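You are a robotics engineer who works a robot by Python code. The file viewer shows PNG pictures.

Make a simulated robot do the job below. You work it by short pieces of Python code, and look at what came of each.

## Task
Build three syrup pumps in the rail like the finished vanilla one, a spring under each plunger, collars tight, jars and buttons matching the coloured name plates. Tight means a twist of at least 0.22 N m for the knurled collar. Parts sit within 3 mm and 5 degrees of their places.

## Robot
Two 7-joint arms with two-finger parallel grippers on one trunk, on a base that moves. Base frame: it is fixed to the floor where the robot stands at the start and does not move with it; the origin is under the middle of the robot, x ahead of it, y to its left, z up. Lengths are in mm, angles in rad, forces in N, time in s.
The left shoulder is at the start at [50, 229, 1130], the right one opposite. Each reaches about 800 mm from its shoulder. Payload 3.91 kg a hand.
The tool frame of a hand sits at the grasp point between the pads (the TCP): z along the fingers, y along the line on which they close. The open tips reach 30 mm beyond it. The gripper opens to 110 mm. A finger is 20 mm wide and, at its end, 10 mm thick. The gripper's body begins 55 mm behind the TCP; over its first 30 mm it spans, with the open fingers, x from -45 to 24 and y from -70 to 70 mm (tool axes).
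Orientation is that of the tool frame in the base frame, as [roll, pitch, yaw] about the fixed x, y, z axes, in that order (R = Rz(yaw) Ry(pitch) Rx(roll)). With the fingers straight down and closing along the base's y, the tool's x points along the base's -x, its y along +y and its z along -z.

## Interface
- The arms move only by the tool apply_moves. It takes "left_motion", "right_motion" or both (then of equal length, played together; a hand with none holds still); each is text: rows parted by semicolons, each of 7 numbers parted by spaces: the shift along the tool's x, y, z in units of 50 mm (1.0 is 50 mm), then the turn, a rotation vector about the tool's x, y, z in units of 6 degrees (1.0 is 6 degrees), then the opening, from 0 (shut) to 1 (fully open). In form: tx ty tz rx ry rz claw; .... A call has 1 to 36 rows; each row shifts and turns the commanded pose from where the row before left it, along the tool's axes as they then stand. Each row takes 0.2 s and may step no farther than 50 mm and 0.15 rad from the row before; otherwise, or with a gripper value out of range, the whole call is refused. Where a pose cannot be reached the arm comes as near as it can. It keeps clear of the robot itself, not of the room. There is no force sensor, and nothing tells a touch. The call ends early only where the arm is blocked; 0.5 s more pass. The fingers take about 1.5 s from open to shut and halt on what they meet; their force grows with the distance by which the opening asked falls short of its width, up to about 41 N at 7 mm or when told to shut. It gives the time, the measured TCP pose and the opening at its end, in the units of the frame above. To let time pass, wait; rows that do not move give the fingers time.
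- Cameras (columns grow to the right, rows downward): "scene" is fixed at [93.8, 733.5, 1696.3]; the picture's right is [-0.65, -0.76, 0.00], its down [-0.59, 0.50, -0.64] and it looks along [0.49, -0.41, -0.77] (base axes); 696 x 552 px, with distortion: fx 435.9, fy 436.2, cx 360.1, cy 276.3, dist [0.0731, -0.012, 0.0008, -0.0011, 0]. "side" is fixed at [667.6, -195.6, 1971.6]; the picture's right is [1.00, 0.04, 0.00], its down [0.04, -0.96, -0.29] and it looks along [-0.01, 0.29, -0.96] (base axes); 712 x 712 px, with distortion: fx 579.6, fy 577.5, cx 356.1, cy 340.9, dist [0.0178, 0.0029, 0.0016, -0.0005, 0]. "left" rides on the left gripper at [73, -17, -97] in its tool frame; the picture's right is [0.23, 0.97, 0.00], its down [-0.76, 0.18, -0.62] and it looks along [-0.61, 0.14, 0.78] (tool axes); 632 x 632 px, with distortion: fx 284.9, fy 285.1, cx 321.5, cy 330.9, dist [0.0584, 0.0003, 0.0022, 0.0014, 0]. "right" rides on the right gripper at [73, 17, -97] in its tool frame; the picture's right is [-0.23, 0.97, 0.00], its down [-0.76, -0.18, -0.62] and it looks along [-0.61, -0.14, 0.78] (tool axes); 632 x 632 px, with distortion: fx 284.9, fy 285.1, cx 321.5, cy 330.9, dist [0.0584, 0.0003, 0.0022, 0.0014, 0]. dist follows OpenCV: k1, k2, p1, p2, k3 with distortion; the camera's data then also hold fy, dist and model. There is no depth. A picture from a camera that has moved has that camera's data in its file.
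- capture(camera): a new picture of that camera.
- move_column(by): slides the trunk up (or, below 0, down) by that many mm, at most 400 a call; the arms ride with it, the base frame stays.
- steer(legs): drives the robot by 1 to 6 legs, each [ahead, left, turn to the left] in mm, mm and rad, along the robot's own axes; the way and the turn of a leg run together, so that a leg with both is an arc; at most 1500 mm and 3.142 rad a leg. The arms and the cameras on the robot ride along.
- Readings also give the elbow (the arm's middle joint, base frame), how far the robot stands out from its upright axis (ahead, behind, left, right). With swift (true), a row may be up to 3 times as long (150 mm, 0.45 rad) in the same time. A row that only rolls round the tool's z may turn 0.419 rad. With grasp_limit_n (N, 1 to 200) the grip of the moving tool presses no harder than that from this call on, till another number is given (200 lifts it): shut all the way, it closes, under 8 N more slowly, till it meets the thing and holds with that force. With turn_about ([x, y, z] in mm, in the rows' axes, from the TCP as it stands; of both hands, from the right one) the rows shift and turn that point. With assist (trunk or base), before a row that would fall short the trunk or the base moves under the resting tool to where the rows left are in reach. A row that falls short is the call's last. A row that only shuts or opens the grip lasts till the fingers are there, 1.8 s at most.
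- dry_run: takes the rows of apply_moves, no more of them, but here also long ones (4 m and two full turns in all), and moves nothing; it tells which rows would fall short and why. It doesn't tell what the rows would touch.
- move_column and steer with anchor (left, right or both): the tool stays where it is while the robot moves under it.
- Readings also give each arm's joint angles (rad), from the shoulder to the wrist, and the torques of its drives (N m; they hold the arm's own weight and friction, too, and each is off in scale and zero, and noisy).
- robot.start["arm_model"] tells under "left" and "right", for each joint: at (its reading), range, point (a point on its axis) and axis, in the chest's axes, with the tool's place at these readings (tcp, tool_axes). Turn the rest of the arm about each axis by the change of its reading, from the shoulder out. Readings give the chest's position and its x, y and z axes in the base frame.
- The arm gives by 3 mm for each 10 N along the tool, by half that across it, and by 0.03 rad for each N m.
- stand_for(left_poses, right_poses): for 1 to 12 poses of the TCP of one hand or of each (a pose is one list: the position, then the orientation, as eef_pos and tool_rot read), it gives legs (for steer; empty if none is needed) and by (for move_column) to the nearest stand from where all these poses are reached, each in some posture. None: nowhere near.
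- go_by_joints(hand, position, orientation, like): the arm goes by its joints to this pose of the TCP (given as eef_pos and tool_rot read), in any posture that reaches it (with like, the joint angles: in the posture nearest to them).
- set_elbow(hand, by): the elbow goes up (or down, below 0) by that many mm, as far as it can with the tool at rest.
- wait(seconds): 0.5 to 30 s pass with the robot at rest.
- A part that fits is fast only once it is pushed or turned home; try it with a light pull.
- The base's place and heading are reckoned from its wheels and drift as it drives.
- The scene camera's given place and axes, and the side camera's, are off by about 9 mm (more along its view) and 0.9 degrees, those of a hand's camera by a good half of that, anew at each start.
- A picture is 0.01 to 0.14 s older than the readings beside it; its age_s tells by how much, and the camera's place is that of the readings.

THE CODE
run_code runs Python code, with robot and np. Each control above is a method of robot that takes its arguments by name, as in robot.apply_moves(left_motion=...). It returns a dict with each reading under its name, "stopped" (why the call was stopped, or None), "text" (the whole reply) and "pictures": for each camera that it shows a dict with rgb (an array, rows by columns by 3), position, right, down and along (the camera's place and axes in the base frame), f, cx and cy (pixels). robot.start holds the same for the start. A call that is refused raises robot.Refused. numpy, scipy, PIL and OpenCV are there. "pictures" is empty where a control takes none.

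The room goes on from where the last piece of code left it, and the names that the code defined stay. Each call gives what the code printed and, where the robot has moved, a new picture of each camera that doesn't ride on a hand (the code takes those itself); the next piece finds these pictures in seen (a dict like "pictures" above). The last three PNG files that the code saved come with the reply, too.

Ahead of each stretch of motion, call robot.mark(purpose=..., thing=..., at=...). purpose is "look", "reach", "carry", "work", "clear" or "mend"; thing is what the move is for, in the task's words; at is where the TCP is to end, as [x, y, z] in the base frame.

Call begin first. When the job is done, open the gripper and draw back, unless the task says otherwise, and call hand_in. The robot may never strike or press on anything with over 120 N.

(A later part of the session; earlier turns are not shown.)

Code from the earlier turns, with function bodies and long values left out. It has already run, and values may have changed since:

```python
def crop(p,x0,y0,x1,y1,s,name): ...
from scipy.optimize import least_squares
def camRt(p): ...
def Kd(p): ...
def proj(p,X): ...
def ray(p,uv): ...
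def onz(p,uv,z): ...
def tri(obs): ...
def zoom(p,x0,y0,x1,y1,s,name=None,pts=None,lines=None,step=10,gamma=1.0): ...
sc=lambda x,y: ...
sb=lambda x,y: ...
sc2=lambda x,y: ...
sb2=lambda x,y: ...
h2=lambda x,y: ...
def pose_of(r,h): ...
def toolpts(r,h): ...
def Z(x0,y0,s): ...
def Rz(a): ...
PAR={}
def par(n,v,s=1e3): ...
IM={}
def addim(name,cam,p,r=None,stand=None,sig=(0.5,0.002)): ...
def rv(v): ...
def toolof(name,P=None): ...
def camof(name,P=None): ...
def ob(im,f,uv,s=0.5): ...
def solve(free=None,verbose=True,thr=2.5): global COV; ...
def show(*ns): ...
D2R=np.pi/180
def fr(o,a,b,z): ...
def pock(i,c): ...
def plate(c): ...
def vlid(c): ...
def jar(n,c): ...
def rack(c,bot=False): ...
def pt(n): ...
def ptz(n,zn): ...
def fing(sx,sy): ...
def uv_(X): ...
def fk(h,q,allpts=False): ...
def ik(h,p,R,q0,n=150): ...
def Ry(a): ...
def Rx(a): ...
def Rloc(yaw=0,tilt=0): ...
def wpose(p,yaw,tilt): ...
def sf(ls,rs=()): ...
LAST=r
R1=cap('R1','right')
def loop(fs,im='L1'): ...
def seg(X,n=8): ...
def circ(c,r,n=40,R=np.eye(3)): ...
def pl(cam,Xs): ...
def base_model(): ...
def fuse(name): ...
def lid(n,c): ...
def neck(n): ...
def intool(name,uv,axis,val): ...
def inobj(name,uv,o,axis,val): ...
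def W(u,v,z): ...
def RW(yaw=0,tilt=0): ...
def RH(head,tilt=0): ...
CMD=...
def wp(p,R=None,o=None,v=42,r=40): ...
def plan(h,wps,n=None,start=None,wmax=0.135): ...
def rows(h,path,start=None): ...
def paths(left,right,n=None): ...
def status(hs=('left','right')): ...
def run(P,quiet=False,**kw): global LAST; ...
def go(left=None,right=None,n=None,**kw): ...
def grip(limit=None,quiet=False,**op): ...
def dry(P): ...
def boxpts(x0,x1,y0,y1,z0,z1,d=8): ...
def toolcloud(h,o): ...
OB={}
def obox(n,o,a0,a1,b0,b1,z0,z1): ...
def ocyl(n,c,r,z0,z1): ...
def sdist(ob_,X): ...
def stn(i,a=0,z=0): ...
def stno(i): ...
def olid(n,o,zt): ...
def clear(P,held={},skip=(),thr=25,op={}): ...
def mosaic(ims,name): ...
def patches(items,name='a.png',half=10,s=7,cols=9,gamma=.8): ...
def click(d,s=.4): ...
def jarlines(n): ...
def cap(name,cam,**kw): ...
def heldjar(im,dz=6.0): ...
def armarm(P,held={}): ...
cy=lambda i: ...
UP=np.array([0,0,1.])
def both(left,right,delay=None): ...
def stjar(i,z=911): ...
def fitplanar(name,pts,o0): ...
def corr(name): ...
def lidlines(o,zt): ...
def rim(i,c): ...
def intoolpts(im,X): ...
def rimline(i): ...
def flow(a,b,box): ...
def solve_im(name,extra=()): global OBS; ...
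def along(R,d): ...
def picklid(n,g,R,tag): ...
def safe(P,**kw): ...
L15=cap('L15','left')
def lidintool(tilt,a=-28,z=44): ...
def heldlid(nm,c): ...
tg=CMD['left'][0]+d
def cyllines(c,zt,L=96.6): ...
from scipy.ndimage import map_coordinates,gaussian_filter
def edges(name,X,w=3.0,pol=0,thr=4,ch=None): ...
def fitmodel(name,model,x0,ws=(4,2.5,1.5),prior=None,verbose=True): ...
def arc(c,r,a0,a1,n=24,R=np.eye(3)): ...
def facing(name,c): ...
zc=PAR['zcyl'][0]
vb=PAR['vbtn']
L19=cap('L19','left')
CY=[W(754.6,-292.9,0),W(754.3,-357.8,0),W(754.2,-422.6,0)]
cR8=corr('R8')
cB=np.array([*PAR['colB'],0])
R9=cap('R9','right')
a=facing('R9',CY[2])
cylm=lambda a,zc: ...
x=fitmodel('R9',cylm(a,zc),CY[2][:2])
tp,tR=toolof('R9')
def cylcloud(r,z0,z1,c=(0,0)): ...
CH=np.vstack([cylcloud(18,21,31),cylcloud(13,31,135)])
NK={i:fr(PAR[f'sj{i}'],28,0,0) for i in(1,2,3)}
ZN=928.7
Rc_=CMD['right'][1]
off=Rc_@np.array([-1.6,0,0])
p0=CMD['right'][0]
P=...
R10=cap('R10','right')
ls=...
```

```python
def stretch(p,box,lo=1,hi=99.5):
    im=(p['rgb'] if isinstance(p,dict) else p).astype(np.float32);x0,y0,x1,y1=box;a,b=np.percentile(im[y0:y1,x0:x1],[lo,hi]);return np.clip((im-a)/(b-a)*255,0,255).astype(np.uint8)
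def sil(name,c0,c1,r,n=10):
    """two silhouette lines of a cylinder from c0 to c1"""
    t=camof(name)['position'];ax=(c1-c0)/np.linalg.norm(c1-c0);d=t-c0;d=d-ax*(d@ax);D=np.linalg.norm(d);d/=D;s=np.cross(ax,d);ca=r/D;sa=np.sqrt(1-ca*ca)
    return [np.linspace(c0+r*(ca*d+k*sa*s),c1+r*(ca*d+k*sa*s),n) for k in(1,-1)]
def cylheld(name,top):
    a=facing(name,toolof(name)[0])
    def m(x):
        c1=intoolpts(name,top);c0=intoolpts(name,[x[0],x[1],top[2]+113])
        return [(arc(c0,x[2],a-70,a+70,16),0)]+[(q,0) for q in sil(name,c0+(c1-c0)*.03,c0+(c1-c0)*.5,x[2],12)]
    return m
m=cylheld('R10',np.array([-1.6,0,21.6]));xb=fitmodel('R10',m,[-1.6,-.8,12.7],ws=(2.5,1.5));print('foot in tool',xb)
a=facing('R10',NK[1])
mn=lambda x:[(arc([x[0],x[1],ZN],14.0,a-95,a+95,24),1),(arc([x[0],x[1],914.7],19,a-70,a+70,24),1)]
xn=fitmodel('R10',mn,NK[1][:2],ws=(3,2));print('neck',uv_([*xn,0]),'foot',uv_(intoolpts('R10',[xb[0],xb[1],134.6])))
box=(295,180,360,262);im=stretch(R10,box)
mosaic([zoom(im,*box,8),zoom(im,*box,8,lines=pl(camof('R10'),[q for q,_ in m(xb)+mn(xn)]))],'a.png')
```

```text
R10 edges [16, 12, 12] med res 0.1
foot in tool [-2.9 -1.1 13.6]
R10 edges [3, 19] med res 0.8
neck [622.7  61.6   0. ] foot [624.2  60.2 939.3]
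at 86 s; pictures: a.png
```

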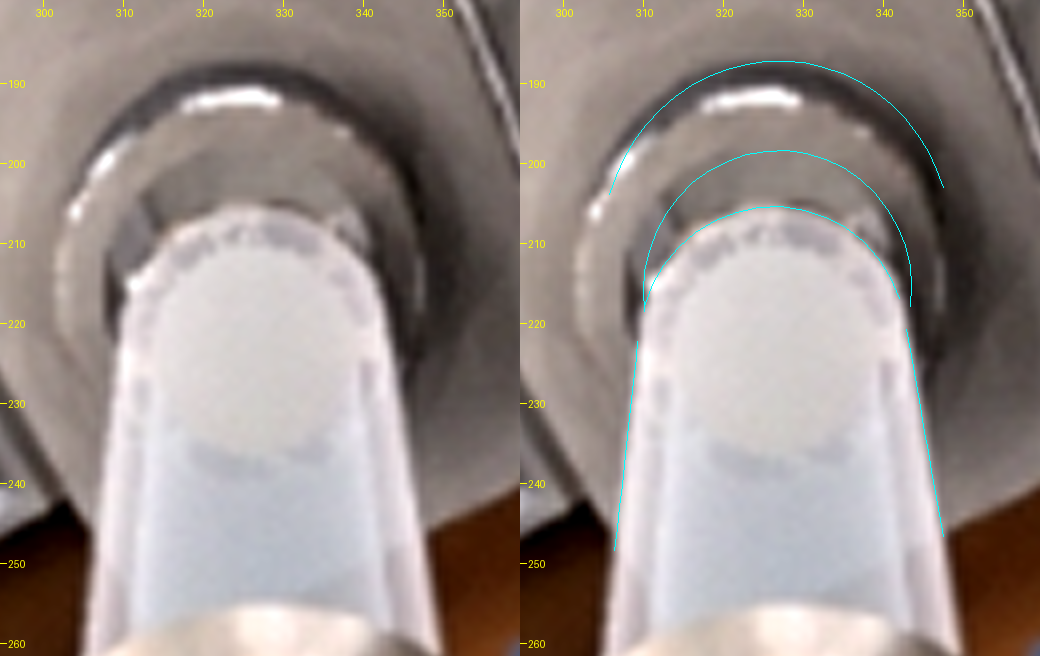

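```python
p0=CMD['right'][0];d=W(-1.4,-.4,0)
go(right=[wp(p0+d-7*UP,v=6,r=0),wp(p0+d-19*UP,v=4)])
R11=cap('R11','right')
print('flange shift',flow('R10','R11',(300,250,355,325)),'tube',flow('R10','R11',(300,235,352,262)))
im=stretch(R11,box);zoom(im,*box,7,'a.png')
```

```text
t 87.7 rows 5 chest [ 252.6   33.7 1180.2]
right uvz [ 621.2   61.9 1054.9] err [ 0.3  1.8 -0.1] mrad [ 2.3  2.5 -1.1] open 33.9 q [1.69, 0.19, -1.48, 1.78, -1.44, 1.65, -1.29] tq [12.56, 1.7, 7.19, -1.18, -0.05, -0.09, 0.02]
flange shift [-0.06, 0.0, 0.97] tube [-0.1, 0.71, 0.87]
at 88 s; pictures: scene, side, a.png
```

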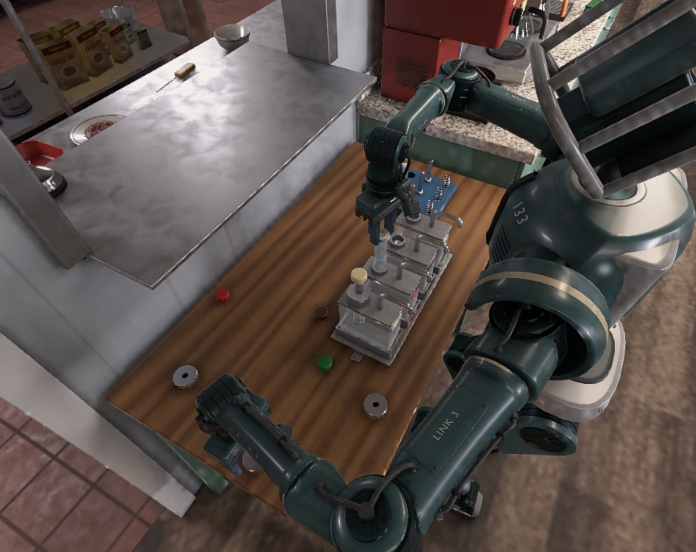

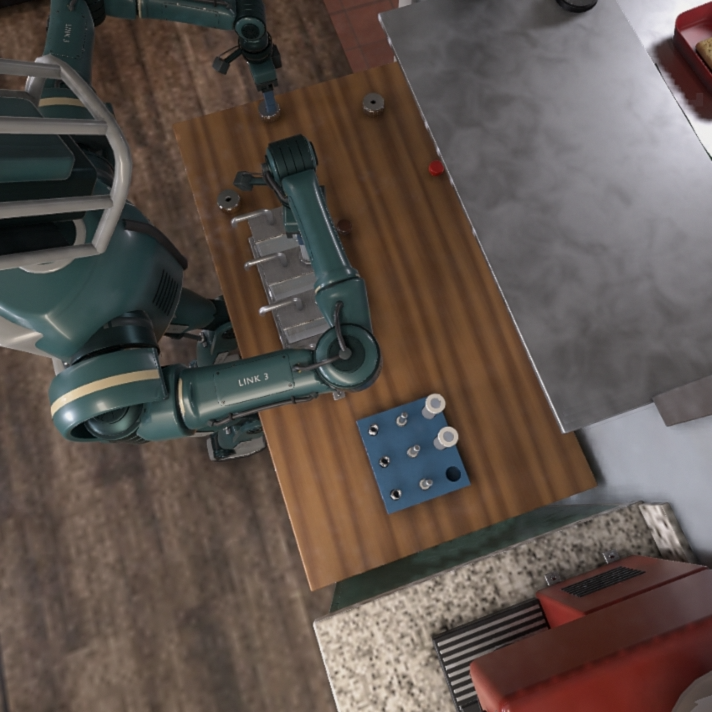

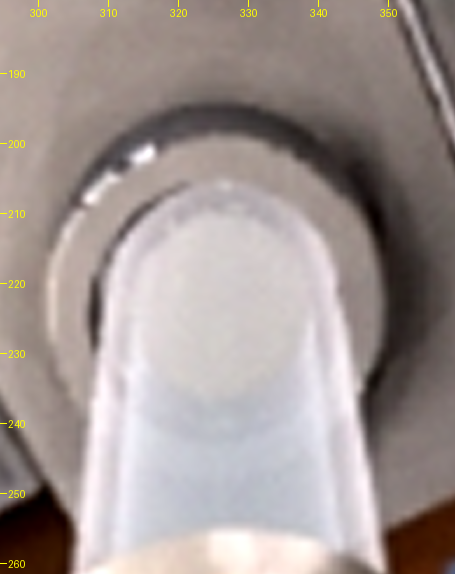

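```python
p0=CMD['right'][0];pe=p0+W(-.5,-1.4,0);pe[2]=957.5
go(right=[wp(p0+W(-.3,-.8,-20),v=14,r=0),wp(pe+8*UP,v=20,r=0),wp(pe,v=6)])
R12=cap('R12','right')
print('flange shift',flow('R10','R12',(300,250,355,325)))
zoom(R12,240,200,420,350,4,'a.png',step=20)
```

```text
t 89.3 rows 7 chest [ 252.4   33.7 1180.6]
right uvz [621.1  60.4 960. ] err [0.7 1.8 2.5] mrad [ 3.3  2.2 -1.1] open 33.9 q [1.54, 0.2, -1.64, 1.8, -1.61, 1.5, -1.28] tq [10.67, -0.18, 5.47, -1.06, -0.28, -0.25, -0.05]
flange shift [0.15, 0.28, 0.81]
at 89 s; pictures: scene, side, a.png
```

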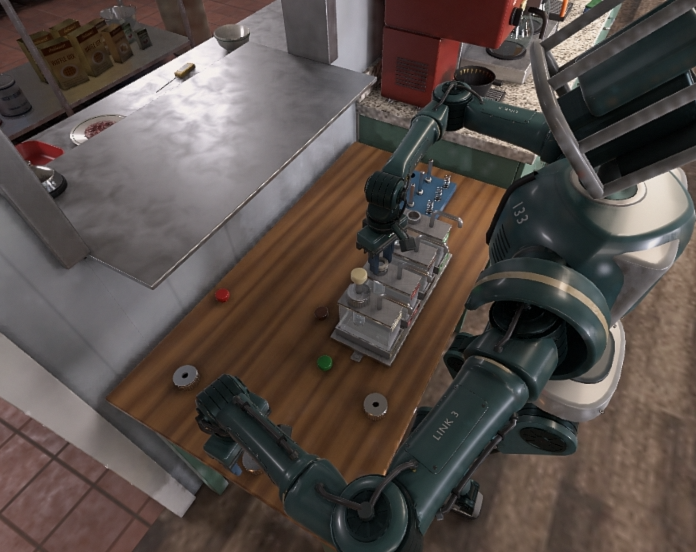

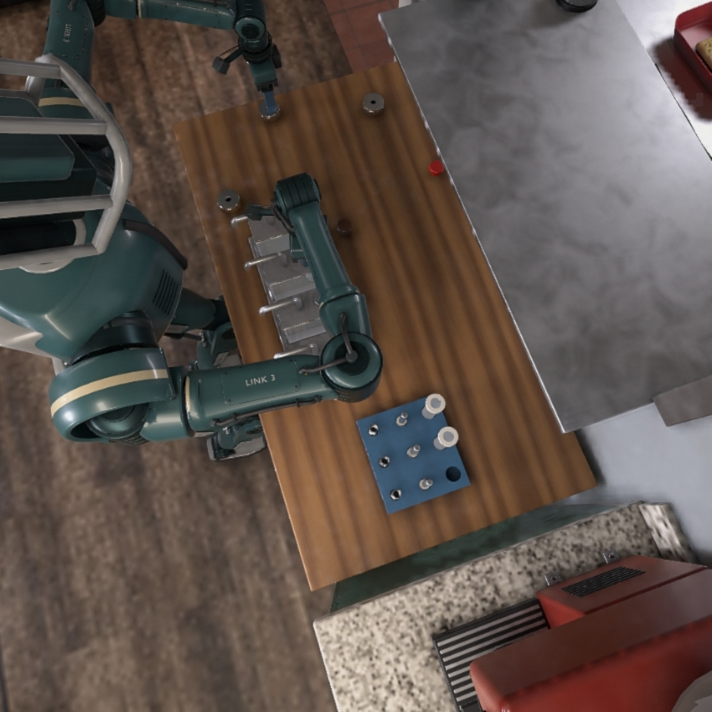

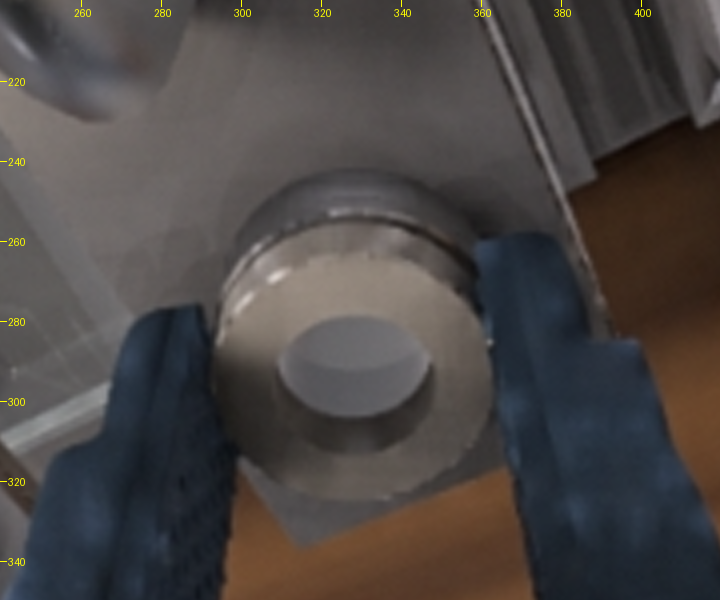

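```python
CNT=[20]
def snap(h):
    CNT[0]+=1;n=('L' if h=='left' else 'R')+'_%d'%CNT[0];cap(n,h);return n
def nedges(name,mod): return [len(edges(name,X,1.5,p)) for X,p in mod]
def release_cyl(i):
    robot.mark(purpose="clear",thing="pump cylinder",at=(CMD['right'][0]+50*UP).tolist())
    grip(right=50,quiet=True);ocyl(f'cylS{i}',NK[i],18,928,938);return snap('right')
def fetch_cyl(k,i):
    p0=CMD['right'][0];c=CY[k]+W(-.3,-.6,0)
    P=paths(None,[wp(p0+60*UP,r=35),wp(c+1000*UP+W(-10,30,0),r=50),wp(c+950*UP,v=25)]);clear(P,thr=12)
    robot.mark(purpose="reach",thing="pump cylinder",at=(c+923*UP).tolist());safe(P,quiet=True)
    n=snap('right');m=cylm(facing(n,c),zc);x=fitmodel(n,m,c[:2]);print('cyl seen',uv_([*x,0]));assert min(nedges(n,m(x)))>15
    cc=corr(n);cc[2]=0
    go(right=[wp(np.r_[x,923.2]+cc,v=15)],quiet=True);grip(25,right=0,quiet=True);assert 33<LAST['right_opening']<36.5;OB.pop(f'cyl{k}')
    p0=CMD['right'][0];t=NK[i]+W(-1.5,-1.6,0)
    P=paths(None,[wp(p0+25*UP,v=14,r=0),wp(p0+150*UP,r=50),wp(t+W(25,-50,1095),r=50),wp(t+1088*UP,r=12,v=25),wp(t+1072*UP,v=15)]);clear(P,held={'right':CH},op={'right':36},thr=12)
    robot.mark(purpose="carry",thing="cylinder for the %s pump"%['','cherry','chocolate','lime'][i],at=(NK[i]+959*UP).tolist());safe(P)
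    return snap('right')
def look_cyl(n,i):
    xt=fitmodel(n,lambda x:[(intoolpts(n,circ([x[0],x[1],21.6],10.05)),0)],[0,0],verbose=False)
    m=cylheld(n,np.array([*xt,21.6]));xb=fitmodel(n,m,[xt[0]-1,xt[1]-.8,13.6],ws=(2.5,1.5),prior=[5,5,.05]);print('top',xt,'foot',xb)
    a=facing(n,NK[i]);mn=lambda x:[(arc([x[0],x[1],ZN],19.1,a+60,a+105,10),0),(arc([x[0],x[1],ZN],19.1,a-105,a-60,10),0),(arc([x[0],x[1],914.7],19.1,a-40,a+40,14),1)]
    xn=fitmodel(n,mn,NK[i][:2]+W(-1,-.5,0)[:2],ws=(3,2));foot=intoolpts(n,[(xb[0]+xt[0])/2,xb[1],134.6]);print('neck',uv_([*xn,0]),'foot',uv_(foot),'move',uv_(np.r_[xn,ZN]-foot))
    box=(292,180,360,262);im=stretch(IM[n]['p'],box)
    mosaic([zoom(im,*box,6),zoom(im,*box,6,lines=pl(camof(n),[q for q,_ in m(xb)+mn(xn)]+[circ([*xn,ZN],14.4)]))],'a.png')
    return np.r_[xn,ZN]-foot,np.r_[xn,ZN]-intoolpts(n,[*xt,30.4])
nS1=release_cyl(1)
n=fetch_cyl(1,2);dfoot,dtop=look_cyl(n,2)
```

```text
right 15 rows; ik err 0.0 joint margin 0.41 q end [1.51, 1.05, -1.61, 1.45, -1.59, 1.47, -2.48] [(4.8, 'cylS1', 'finger', 0), (7.7, 'lidS1_neck', 'finger', 0)]
R_22 edges [24, 24, 31] med res 0.15
cyl seen [ 753.8 -357.4    0. ]
right 16 rows; ik err 0.0 joint margin 0.25 q end [1.74, 0.52, -1.48, 1.99, -1.37, 1.67, -1.4] [(-9.2, 'rack', 'held', 0), (8.0, 'lidS2_neck', 'held', 15)]
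t 99.4 rows 16 chest [ 252.1   32.6 1179.5]
right uvz [ 622.8  -37.  1072.5] err [0.9 1.2 0.5] mrad [ 2.8  0.3 -1.1] open 33.9 q [1.76, 0.51, -1.5, 1.98, -1.35, 1.65, -1.4] tq [11.63, 1.01, 6.76, -1.34, -0.09, -0.03, -0.03]
R_23 edges [16, 12, 12] med res 0.17
top [-1.  -0.2] foot [-1.4 -1.1 13.6]
R_23 edges [7, 10, 14] med res 0.17
neck [624.1 -36.4   0. ] foot [623.5 -37.9 938.1] move [ 0.6  1.5 -9.4]
at 99 s; pictures: scene, side, a.png
```

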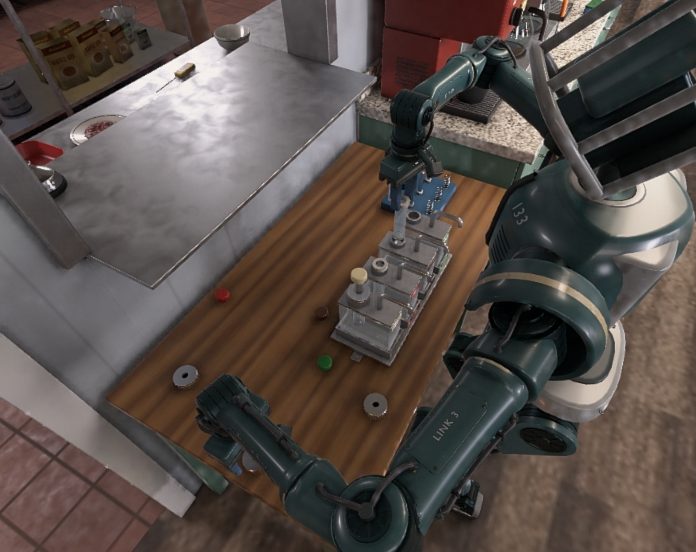

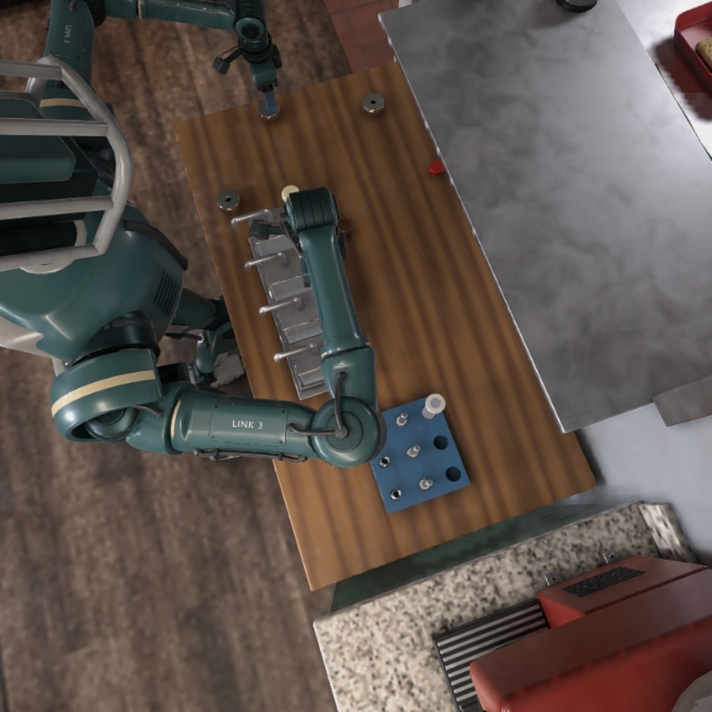

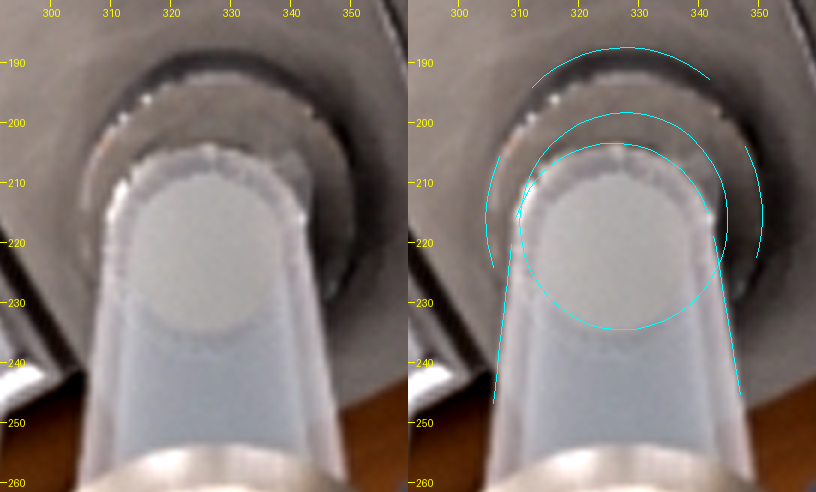

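```python
def zerr(h): return LAST[h+'_eef_pos'][2]-CMD[h][0][2]
def insert_cyl(n,dfoot,dtop):
    p0=CMD['right'][0].copy();e0=zerr('right');d=dfoot*[1,1,0]
    go(right=[wp(p0+d+(dfoot[2]+4)*UP,v=5,r=0),wp(p0+d+(dfoot[2]-8)*UP,v=4)],quiet=True)
    m=snap('right');f=flow(n,m,(300,250,355,325));print('entry: z err',round(zerr('right')-e0,1),'flange',f)
    assert zerr('right')-e0<1.8 and abs(f[1])<1.2
    pe=p0+dtop*[1,1,0];pe[2]=958.0
    go(right=[wp(pe+8*UP,v=20,r=0),wp(pe,v=6)]);assert LAST['right_eef_pos'][2]<962
insert_cyl(n,dfoot,dtop)
nS2=release_cyl(2)
n=fetch_cyl(0,3);dfoot,dtop=look_cyl(n,3)
```

```text
entry: z err -0.2 flange [-0.05, -0.04, 0.98]
t 102.3 rows 7 chest [ 252.7   32.5 1180.4]
right uvz [622.  -35.6 959.8] err [-0.6  1.7  1.8] mrad [ 1.8  0.6 -1.1] open 33.8 q [1.57, 0.51, -1.67, 2.01, -1.62, 1.48, -1.38] tq [10.35, -0.12, 5.26, -0.92, -0.24, -0.29, 0.02]
right 12 rows; ik err 0.0 joint margin 0.43 q end [1.54, 0.96, -1.66, 1.55, -1.58, 1.46, -2.3] [(6.1, 'cylS2', 'finger', 0), (8.3, 'lidS2_neck', 'finger', 0)]
R_26 edges [24, 24, 36] med res 0.14
cyl seen [ 754.4 -293.1    0. ]
right 13 rows; ik err 0.0 joint margin 0.27 q end [1.8, 0.83, -1.55, 2.1, -1.34, 1.66, -1.61] [(-9.4, 'rack', 'held', 0), (8.0, 'lidS3_neck', 'held', 12)]
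t 111.1 rows 13 chest [ 252.7   33.8 1180.7]
right uvz [ 622.3 -131.8 1072.4] err [-0.3  1.6  0.4] mrad [ 0.1 -2.1 -0.1] open 33.8 q [1.79, 0.83, -1.54, 2.1, -1.34, 1.66, -1.6] tq [11.1, 0.03, 6.26, -1.75, -0.03, -0.02, -0.05]
R_27 edges [16, 12, 12] med res 0.24
top [ 0.2 -0.1] foot [ 0.2 -0.1 13.5]
R_27 edges [8, 10, 14] med res 0.24
neck [ 623.9 -131.     0. ] foot [ 622.5 -131.6  937.9] move [ 1.3  0.6 -9.2]
at 111 s; pictures: scene, side, a.png
```

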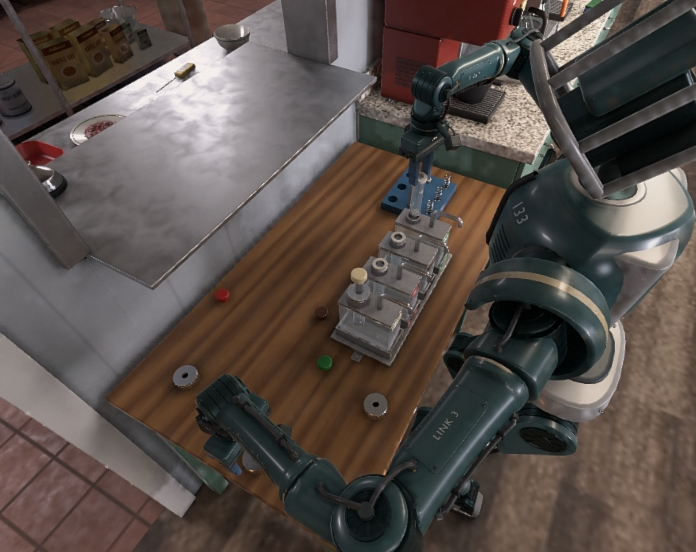

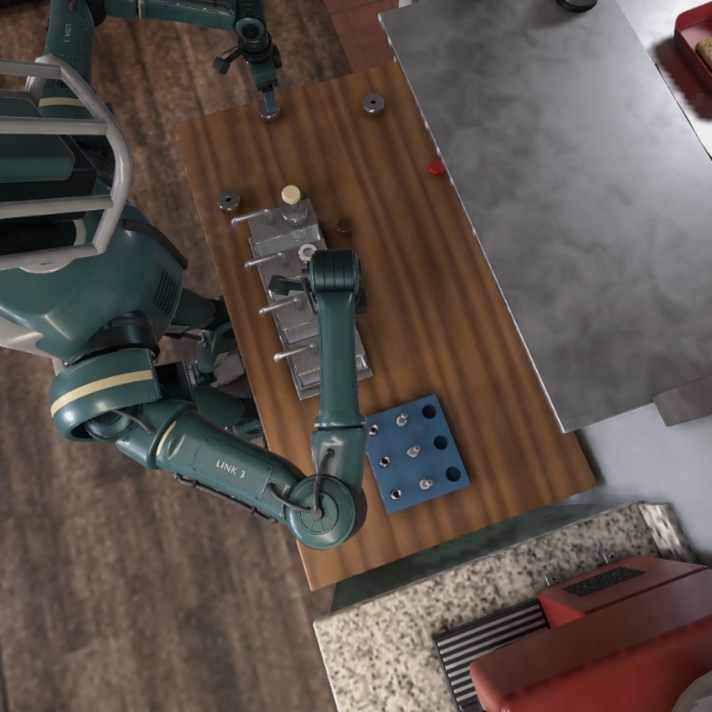

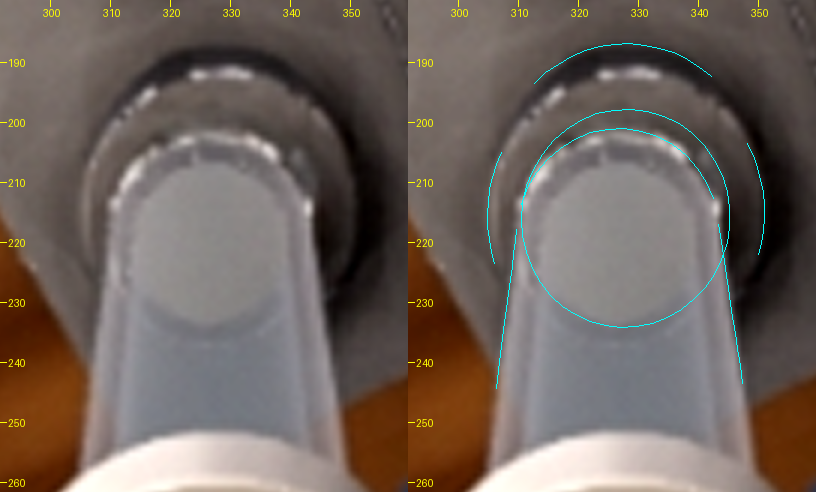

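```python
insert_cyl(n,dfoot,dtop)
nS3=release_cyl(3)
SP=[W(634.6,-292.8,0),W(634.5,-357.8,0),W(634.4,-422.7,0)]
p0=CMD['right'][0]
P=paths(None,[wp(p0+45*UP,r=35),wp(SP[0]+985*UP,o=36,r=50),wp(SP[0]+892*UP,o=34,v=30)]);clear(P,thr=15)
robot.mark(purpose="reach",thing="spring",at=(SP[0]+861*UP).tolist());safe(P)
n=snap('right')
ls=[circ(SP[0]+z*UP,8.5) for z in(804,844.5)]
mosaic([zoom(IM[n]['p'],285,170,370,290,7,step=20),zoom(IM[n]['p'],285,170,370,290,7,step=20,lines=pl(camof(n),ls))],'a.png')
```

```text
entry: z err -1.0 flange [0.01, -0.08, 0.99]
t 114.2 rows 7 chest [ 252.3   33.9 1182.9]
right uvz [ 624.1 -130.6  960.2] err [0.  2.1 2.2] mrad [ 0.1 -2.1 -0.1] open 33.8 q [1.57, 0.83, -1.68, 2.13, -1.64, 1.48, -1.58] tq [9.0, -0.28, 4.83, -0.39, -0.15, -0.28, -0.01]
right 10 rows; ik err 0.0 joint margin 0.37 q end [1.45, 1.24, -1.77, 2.01, -1.74, 1.3, -2.09] [(6.1, 'cylS3', 'finger', 0), (8.1, 'lidS3_neck', 'finger', 0)]
t 117.6 rows 10 chest [ 252.2   33.2 1179.5]
right uvz [ 633.8 -291.   890. ] err [-0.8  1.8 -2. ] mrad [-3.7 -0.  -2.1] open 33.9 q [1.48, 1.24, -1.79, 2.01, -1.74, 1.31, -2.08] tq [8.62, 0.94, 6.73, 0.13, -0.01, -0.08, 0.0]
at 118 s; pictures: scene, side, a.png
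```

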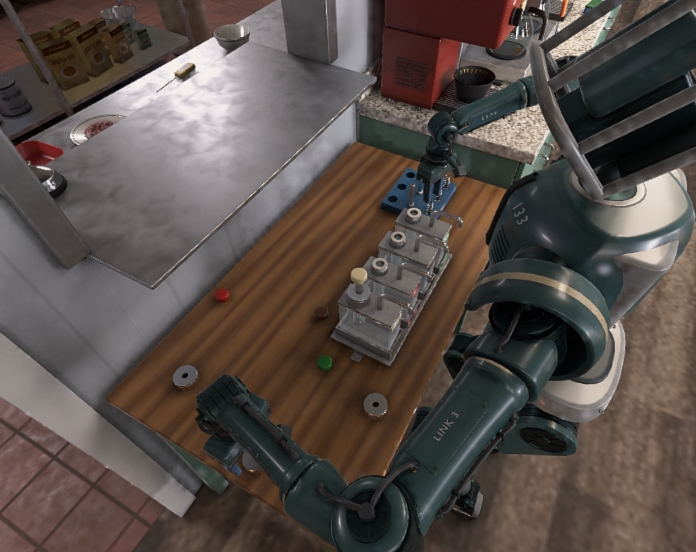

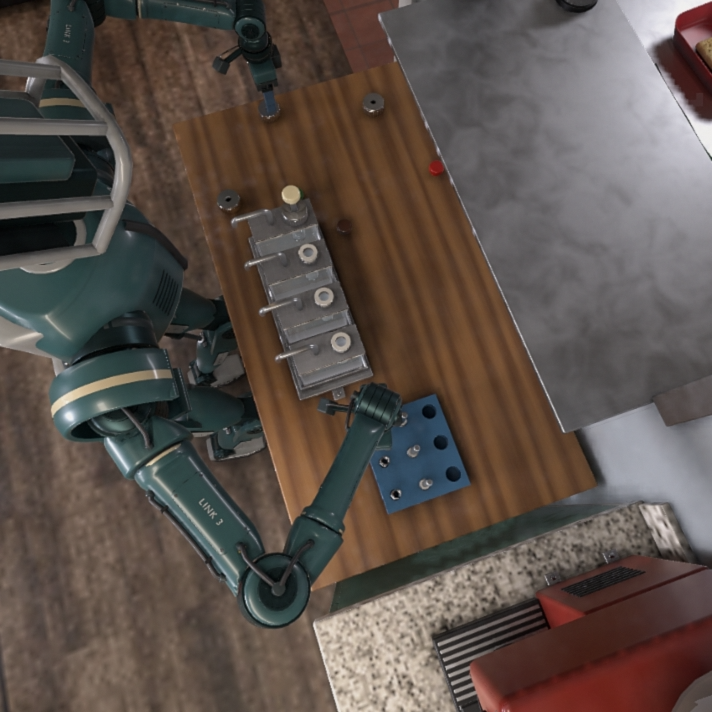

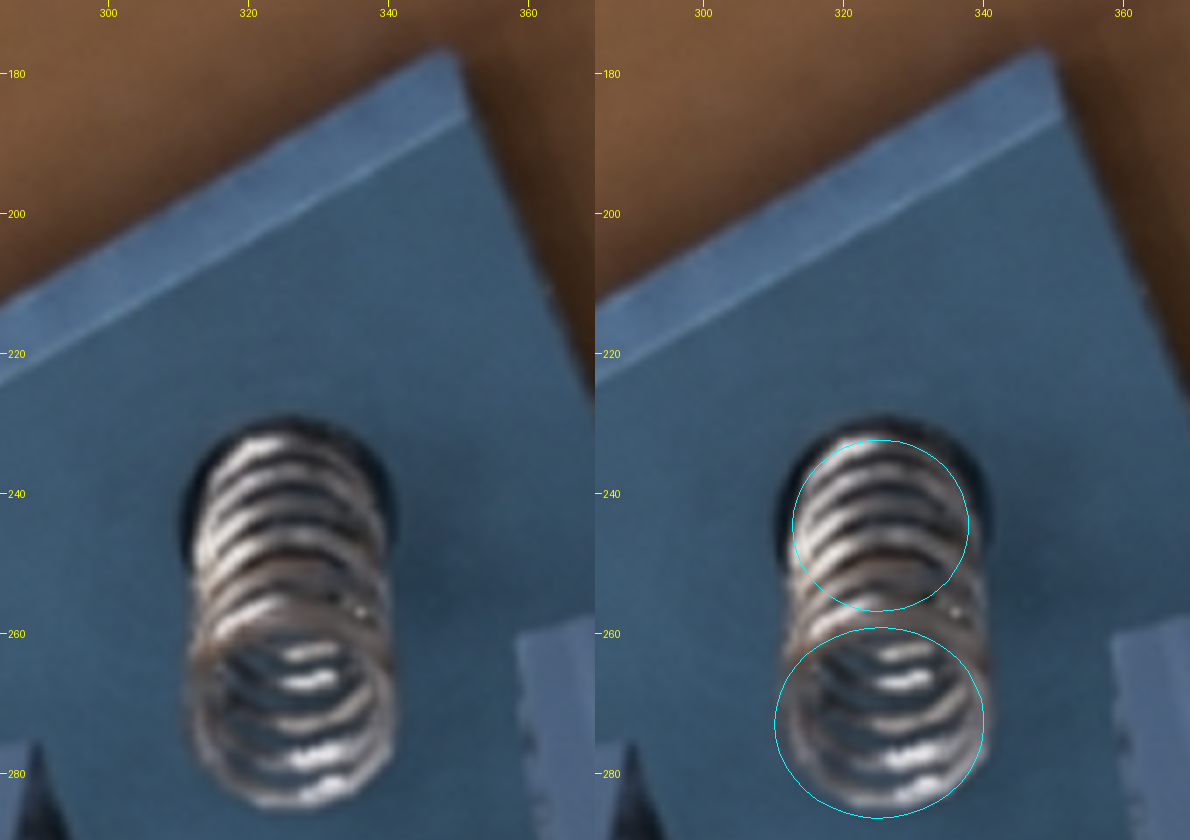

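```python
ZF=938.0
def holem(n,c,r=10.4,z=804.2):
    a=facing(n,c);return lambda x:[(arc([x[0],x[1],z],r,a-85,a+85,24),1)]
SH=cylcloud(9,15,72)
def grab_spring(n,k,i):
    m=holem(n,SP[k]);x=fitmodel(n,m,SP[k][:2]);print('hole',uv_([*x,0]));assert min(nedges(n,m(x)))>15
    cc=corr(n);cc[2]=0
    go(right=[wp(np.r_[x,859.5]+cc,o=28,v=15)],quiet=True);grip(12,right=0);assert 14<LAST['right_opening']<19;OB.pop(f'spr{k}')
    p0=CMD['right'][0];t=NK[i]+W(-.3,-1.5,0)
    P=paths(None,[wp(p0+22*UP,v=14,r=0),wp(p0+W(0,25,170),r=70),wp(t+W(0,-40,1040),r=30),wp(t+1032*UP,r=10,v=25),wp(t+(ZF+72+9)*UP,v=15)]);clear(P,held={'right':SH},op={'right':17},thr=15)
    robot.mark(purpose="carry",thing="spring for the %s pump"%['','cherry','chocolate','lime'][i],at=(NK[i]+972*UP).tolist());safe(P)
    return snap('right')
def borem(n,c):
    a=facing(n,c);return lambda x:[(arc([x[0],x[1],ZF],17.8,a+55,a+125,12),0),(arc([x[0],x[1],ZF],17.8,a-125,a-55,12),0),(arc([x[0],x[1],ZF],10.05,a-70,a+70,16),1)]
n=grab_spring(n,0,1)
m=borem(n,NK[1]);xb=fitmodel(n,m,NK[1][:2]+W(-1,0,0)[:2],ws=(3,2));print('bore',uv_([*xb,0]))
box=(285,200,370,310)
ls=[q for q,_ in m(xb)]+[intoolpts(n,arc([0,0,z],8.6,-90,90)) for z in(71,)]+[intoolpts(n,circ([0,0,16],8.6))]
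mosaic([zoom(IM[n]['p'],*box,7,step=20),zoom(IM[n]['p'],*box,7,step=20,lines=pl(camof(n),ls))],'a.png')
```

```text
R_30 edges [24] med res 0.11
hole [ 634.3 -292.2    0. ]
t 120.2 rows 1 chest [ 252.2   33.2 1179.5]
right uvz [ 635.8 -292.4  859.1] err [ 0.7  1.8 -0.4] mrad [-4.7  0.2 -0.1] open 17.0 q [1.41, 1.21, -1.82, 1.97, -1.79, 1.24, -2.08] tq [9.12, 1.86, 5.86, 0.27, 0.02, 0.0, -0.05]
right 16 rows; ik err 0.0 joint margin 0.39 q end [1.7, 0.2, -1.61, 1.79, -1.45, 1.53, -1.3] [(-10.2, 'rack', 'held', 0), (9.0, 'cylS1', 'held', 15), (14.8, 'table', 'held', 0)]
t 123.8 rows 16 chest [ 252.2   33.1 1182.1]
right uvz [ 622.7   58.6 1019.9] err [-0.9  0.1  0.9] mrad [ 3.8  4.2 -0.1] open 16.6 q [1.69, 0.2, -1.6, 1.79, -1.46, 1.53, -1.3] tq [12.48, 1.23, 6.74, -0.83, -0.13, -0.06, -0.03]
R_31 edges [11, 12, 9] med res 0.26
bore [622.2  60.2   0. ]
at 124 s; pictures: scene, side, a.png
```

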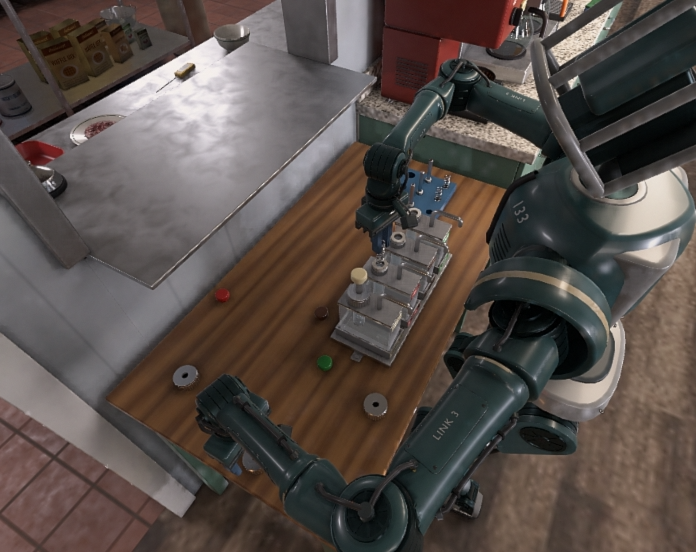

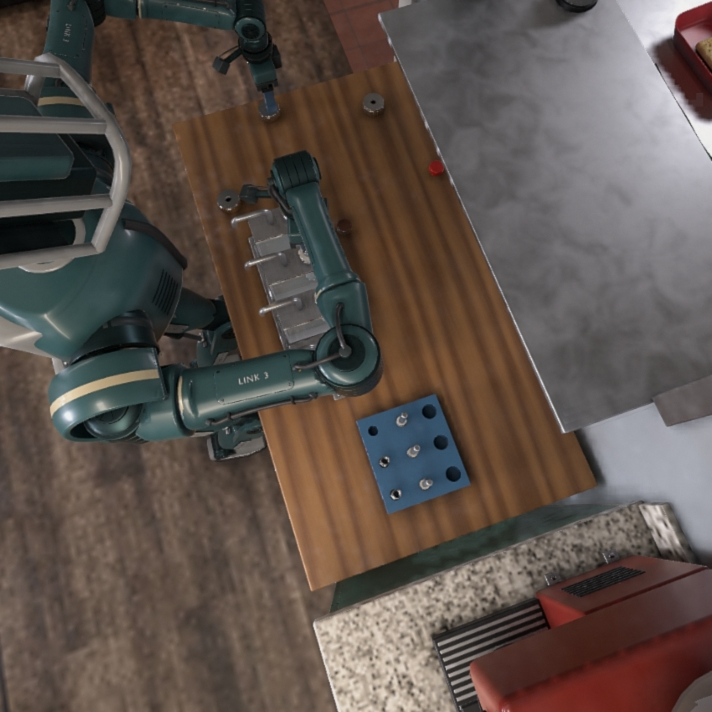

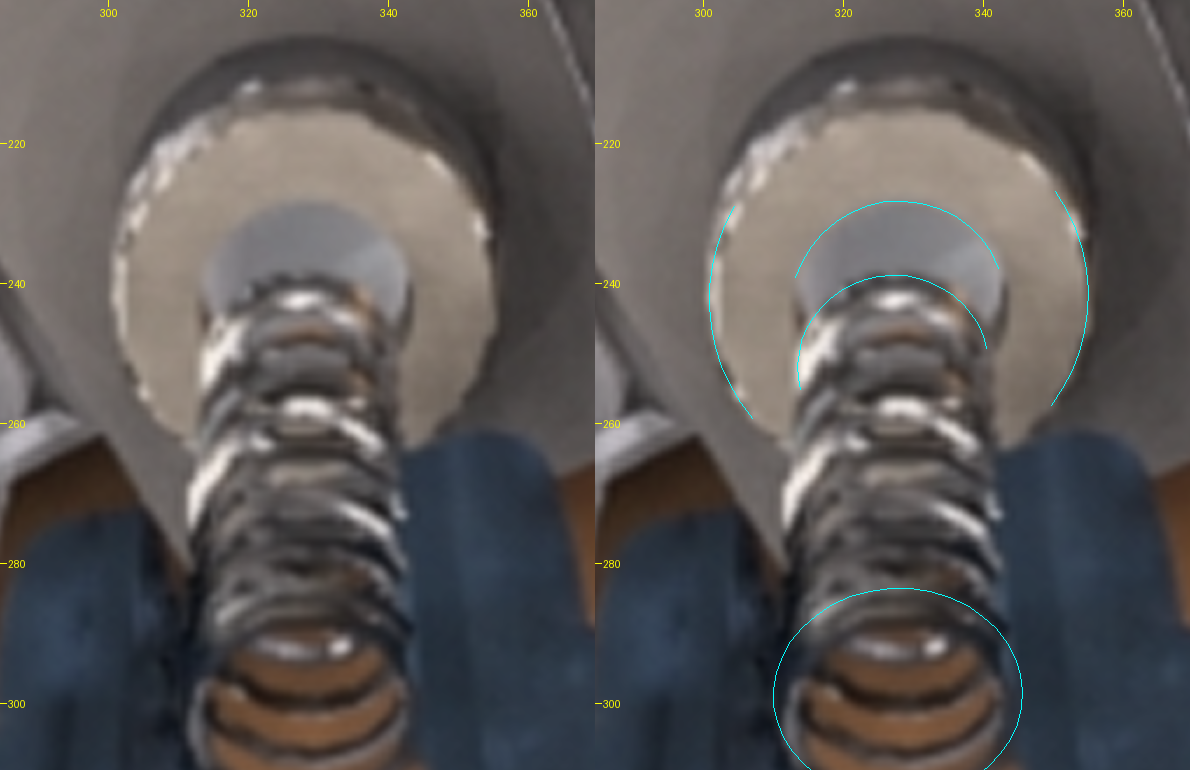

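```python
def insert_spring(n,xb,foot=(-.4,0,72)):
    d=np.r_[xb,ZF]-intoolpts(n,foot);print('move',uv_(d));p0=CMD['right'][0].copy();e0=zerr('right');dd=d*[1,1,0]
    go(right=[wp(p0+dd+(d[2]+4)*UP,v=5,r=0),wp(p0+dd+(d[2]-7)*UP,v=4)],quiet=True)
    m=snap('right');f=flow(n,m,(312,268,344,312));print('entry: z err',round(zerr('right')-e0,1),'spring',f)
    assert zerr('right')-e0<1.8 and abs(f[1])<1.5 and abs(f[0])<1.5
    pe=p0+dd;pe[2]=970
    go(right=[wp(pe,v=12)]);m=snap('right');f=flow(n,m,(312,285,344,312));print('spring',f);return m
m=insert_spring(n,xb)
zoom(IM[m]['p'],270,230,390,345,5,'a.png',step=20)
```

```text
move [-1.2  1.2 -9.9]
entry: z err -0.4 spring [-0.02, 0.02, 0.86]
t 125.9 rows 3 chest [ 252.1   33.3 1182.1]
right uvz [622.7  61.  969.5] err [ 0.4  1.3 -0.5] mrad [ 3.3  2.2 -0.1] open 16.6 q [1.61, 0.19, -1.68, 1.79, -1.56, 1.46, -1.29] tq [12.81, 1.23, 7.5, -0.15, -0.08, -0.1, 0.0]
spring [0.04, 0.22, 0.55]
at 126 s; pictures: scene, side, a.png
```

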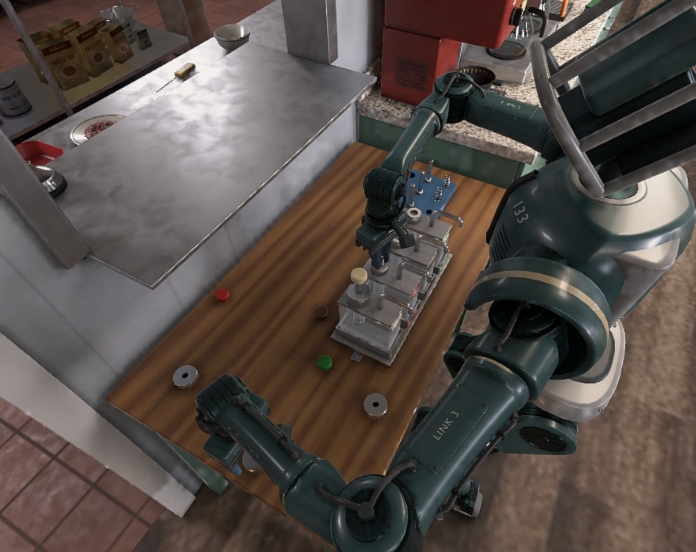

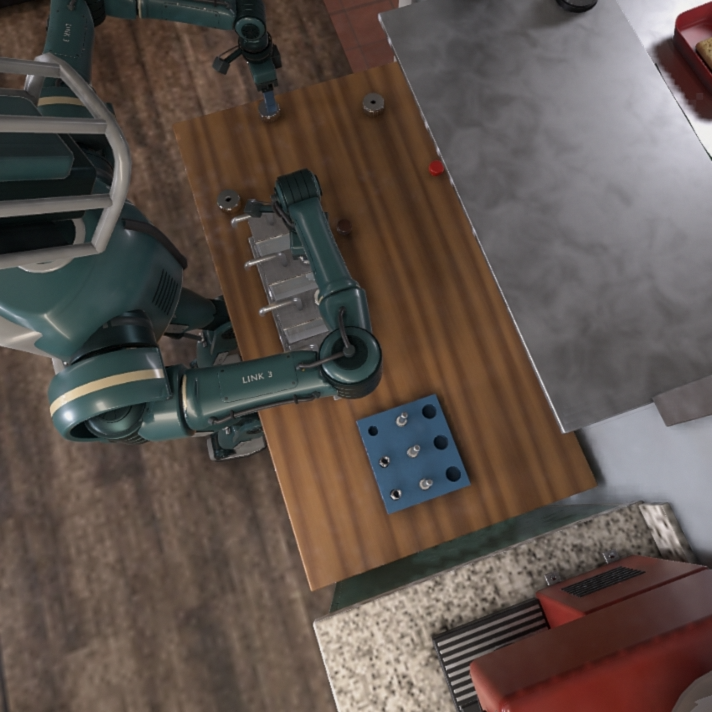

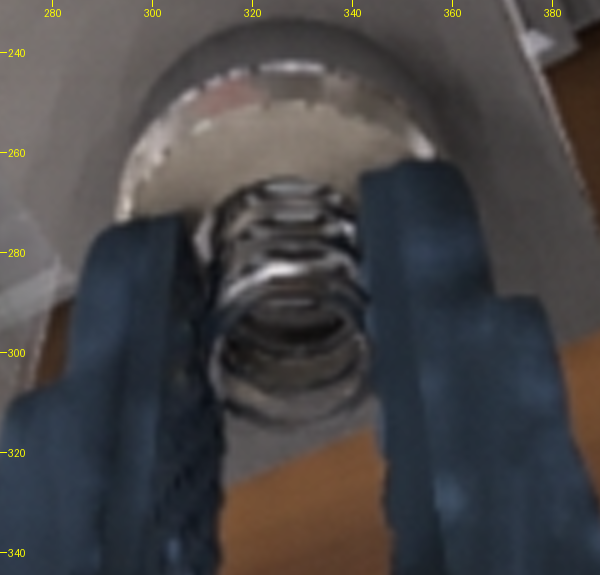

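```python
def release_spring():
    robot.mark(purpose="clear",thing="spring",at=(CMD['right'][0]+30*UP).tolist());grip(right=32,quiet=True);return snap('right')
def to_spring(k):
    p0=CMD['right'][0]
    P=paths(None,[wp(p0+40*UP,r=30),wp(SP[k]+W(0,40,1000),o=34,r=70),wp(SP[k]+W(0,-1,892),v=30)]);clear(P,thr=15)
    robot.mark(purpose="reach",thing="spring",at=(SP[k]+860*UP).tolist());safe(P,quiet=True);return snap('right')
def look_spring(n,i,extra=None):
    m=borem(n,NK[i]);xb=fitmodel(n,m,NK[i][:2]+W(-.5,0,0)[:2],ws=(3,2));print('bore',uv_([*xb,0]))
    box=(285,200,370,310);ls=[q for q,_ in m(xb)]+[intoolpts(n,arc([0,0,71],8.6,-90,90))]
    mosaic([zoom(IM[n]['p'],*box,5,step=20,lines=pl(camof(n),ls))]+([zoom(IM[extra]['p'],280,225,380,335,5,step=20)] if extra else []),'a.png');return xb
nD1=release_spring()
n=grab_spring(to_spring(1),1,2);xb=look_spring(n,2,nD1)
```

```text
right 15 rows; ik err 0.0 joint margin 0.38 q end [1.49, 1.36, -1.81, 1.91, -1.7, 1.28, -2.31] [(10.4, 'cylS1', 'finger', 0)]
R_35 edges [24] med res 0.1
hole [ 635.3 -357.2    0. ]
t 132.6 rows 1 chest [ 252.1   33.9 1178. ]
right uvz [ 635.1 -356.6  860.5] err [-0.3  1.6  1. ] mrad [3.5 3.2 2.9] open 16.9 q [1.48, 1.32, -1.89, 1.88, -1.72, 1.2, -2.31] tq [8.73, 1.13, 6.52, -0.04, -0.01, -0.04, -0.01]
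right 15 rows; ik err 0.0 joint margin 0.38 q end [1.75, 0.52, -1.66, 2.01, -1.43, 1.51, -1.41] [(-10.1, 'rack', 'held', 0), (9.0, 'cylS2', 'held', 14), (14.9, 'table', 'held', 0)]
t 136.0 rows 15 chest [ 252.6   34.1 1182. ]
right uvz [ 622.   -37.5 1020. ] err [-1.2  0.5  1. ] mrad [2.8 4.4 2.9] open 16.8 q [1.71, 0.52, -1.63, 2.01, -1.45, 1.52, -1.4] tq [12.06, 1.03, 6.42, -1.03, -0.02, -0.09, -0.03]
R_36 edges [11, 12, 7] med res 0.21
bore [622.1 -36.7   0. ]
at 136 s; pictures: scene, side, a.png
```

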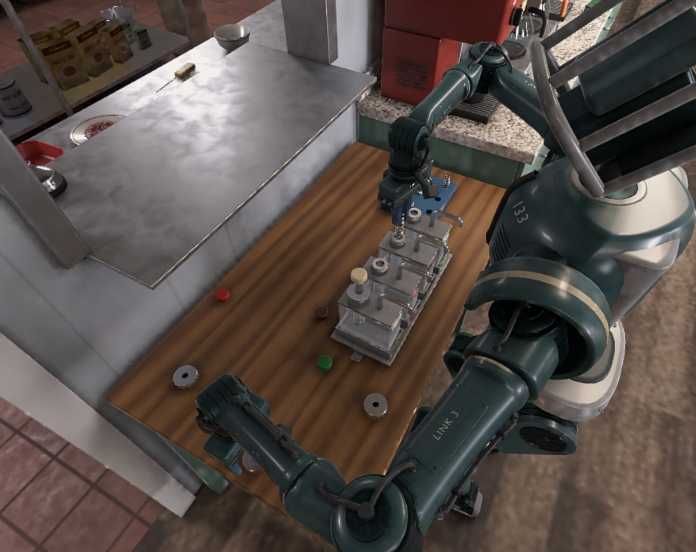

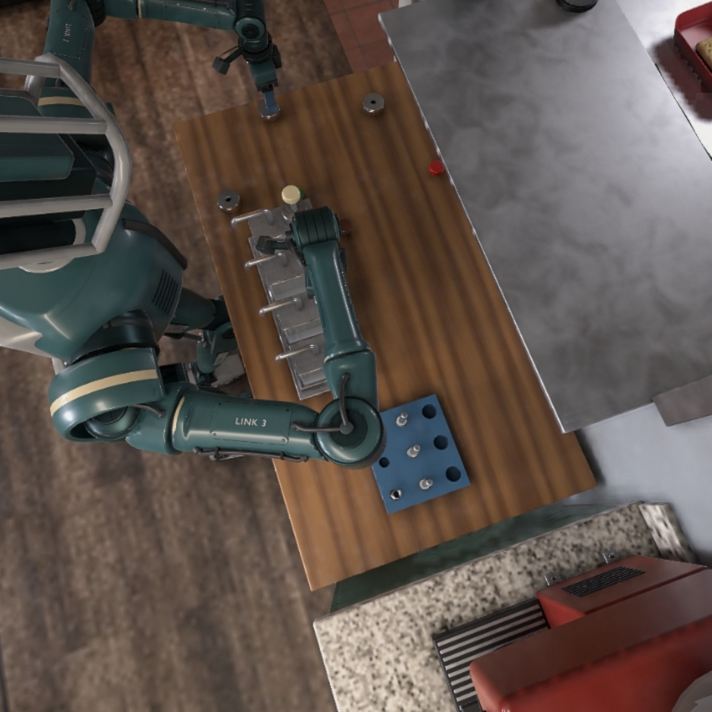

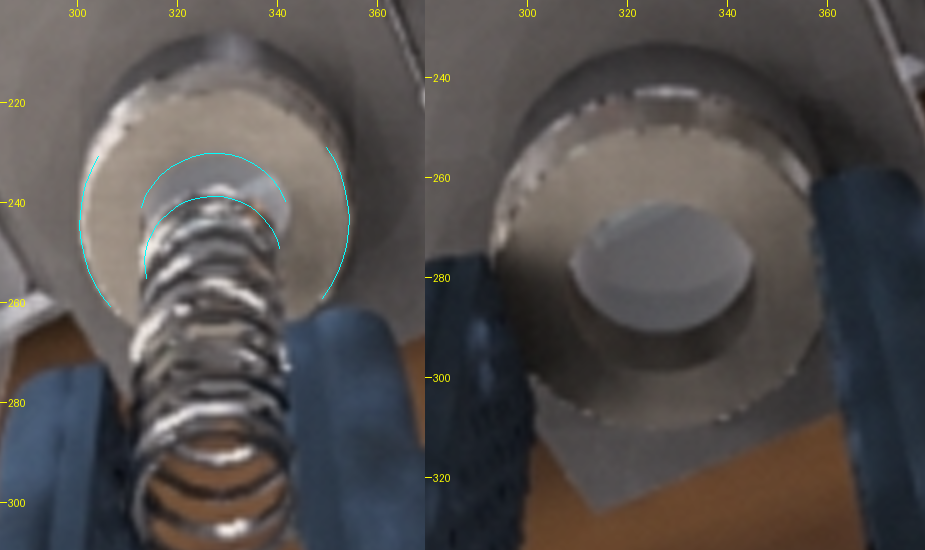

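```python
insert_spring(n,xb,foot=(.4,-.3,73));nD2=release_spring()
n=grab_spring(to_spring(2),2,3);xb=look_spring(n,3,nD2)
```

```text
move [ 0.7  0.4 -9.1]
entry: z err -0.8 spring [-0.02, -0.0, 0.96]
t 138.3 rows 3 chest [ 252.5   34.2 1182. ]
right uvz [622.6 -35.5 970.3] err [-1.2  2.1  0.3] mrad [2.6 3.5 3.9] open 16.8 q [1.62, 0.51, -1.7, 2.01, -1.57, 1.45, -1.39] tq [12.26, 1.08, 7.25, -0.53, 0.05, 0.01, -0.06]
spring [-0.08, -0.07, 0.66]
right 15 rows; ik err 0.0 joint margin 0.37 q end [1.52, 1.44, -1.84, 1.77, -1.64, 1.26, -2.54] [(9.8, 'cylS2', 'finger', 0)]
R_40 edges [24] med res 0.09
hole [ 635.  -421.7    0. ]
t 144.9 rows 1 chest [ 251.6   32.2 1181.4]
right uvz [ 635.5 -422.7  860.3] err [0.5 1.8 0.8] mrad [-1.3 -2.7  0.9] open 17.1 q [1.44, 1.4, -1.84, 1.74, -1.67, 1.18, -2.53] tq [7.54, 2.33, 6.59, 0.02, -0.02, -0.1, -0.06]
right 14 rows; ik err 0.0 joint margin 0.35 q end [1.7, 0.84, -1.62, 2.13, -1.47, 1.56, -1.6] [(-9.9, 'rack', 'held', 0), (9.0, 'cylS3', 'held', 13)]
t 148.2 rows 14 chest [ 251.6   33.2 1178.9]
right uvz [ 622.7 -132.  1019.3] err [-1.   1.2  0.3] mrad [ 0.3 -1.1 -1.1] open 16.8 q [1.75, 0.84, -1.67, 2.13, -1.45, 1.54, -1.6] tq [10.53, -0.1, 6.74, -1.0, 0.01, -0.06, 0.03]
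R_41 edges [11, 12, 8] med res 0.23
bore [ 624.  -131.5    0. ]
at 148 s; pictures: scene, side, a.png
```

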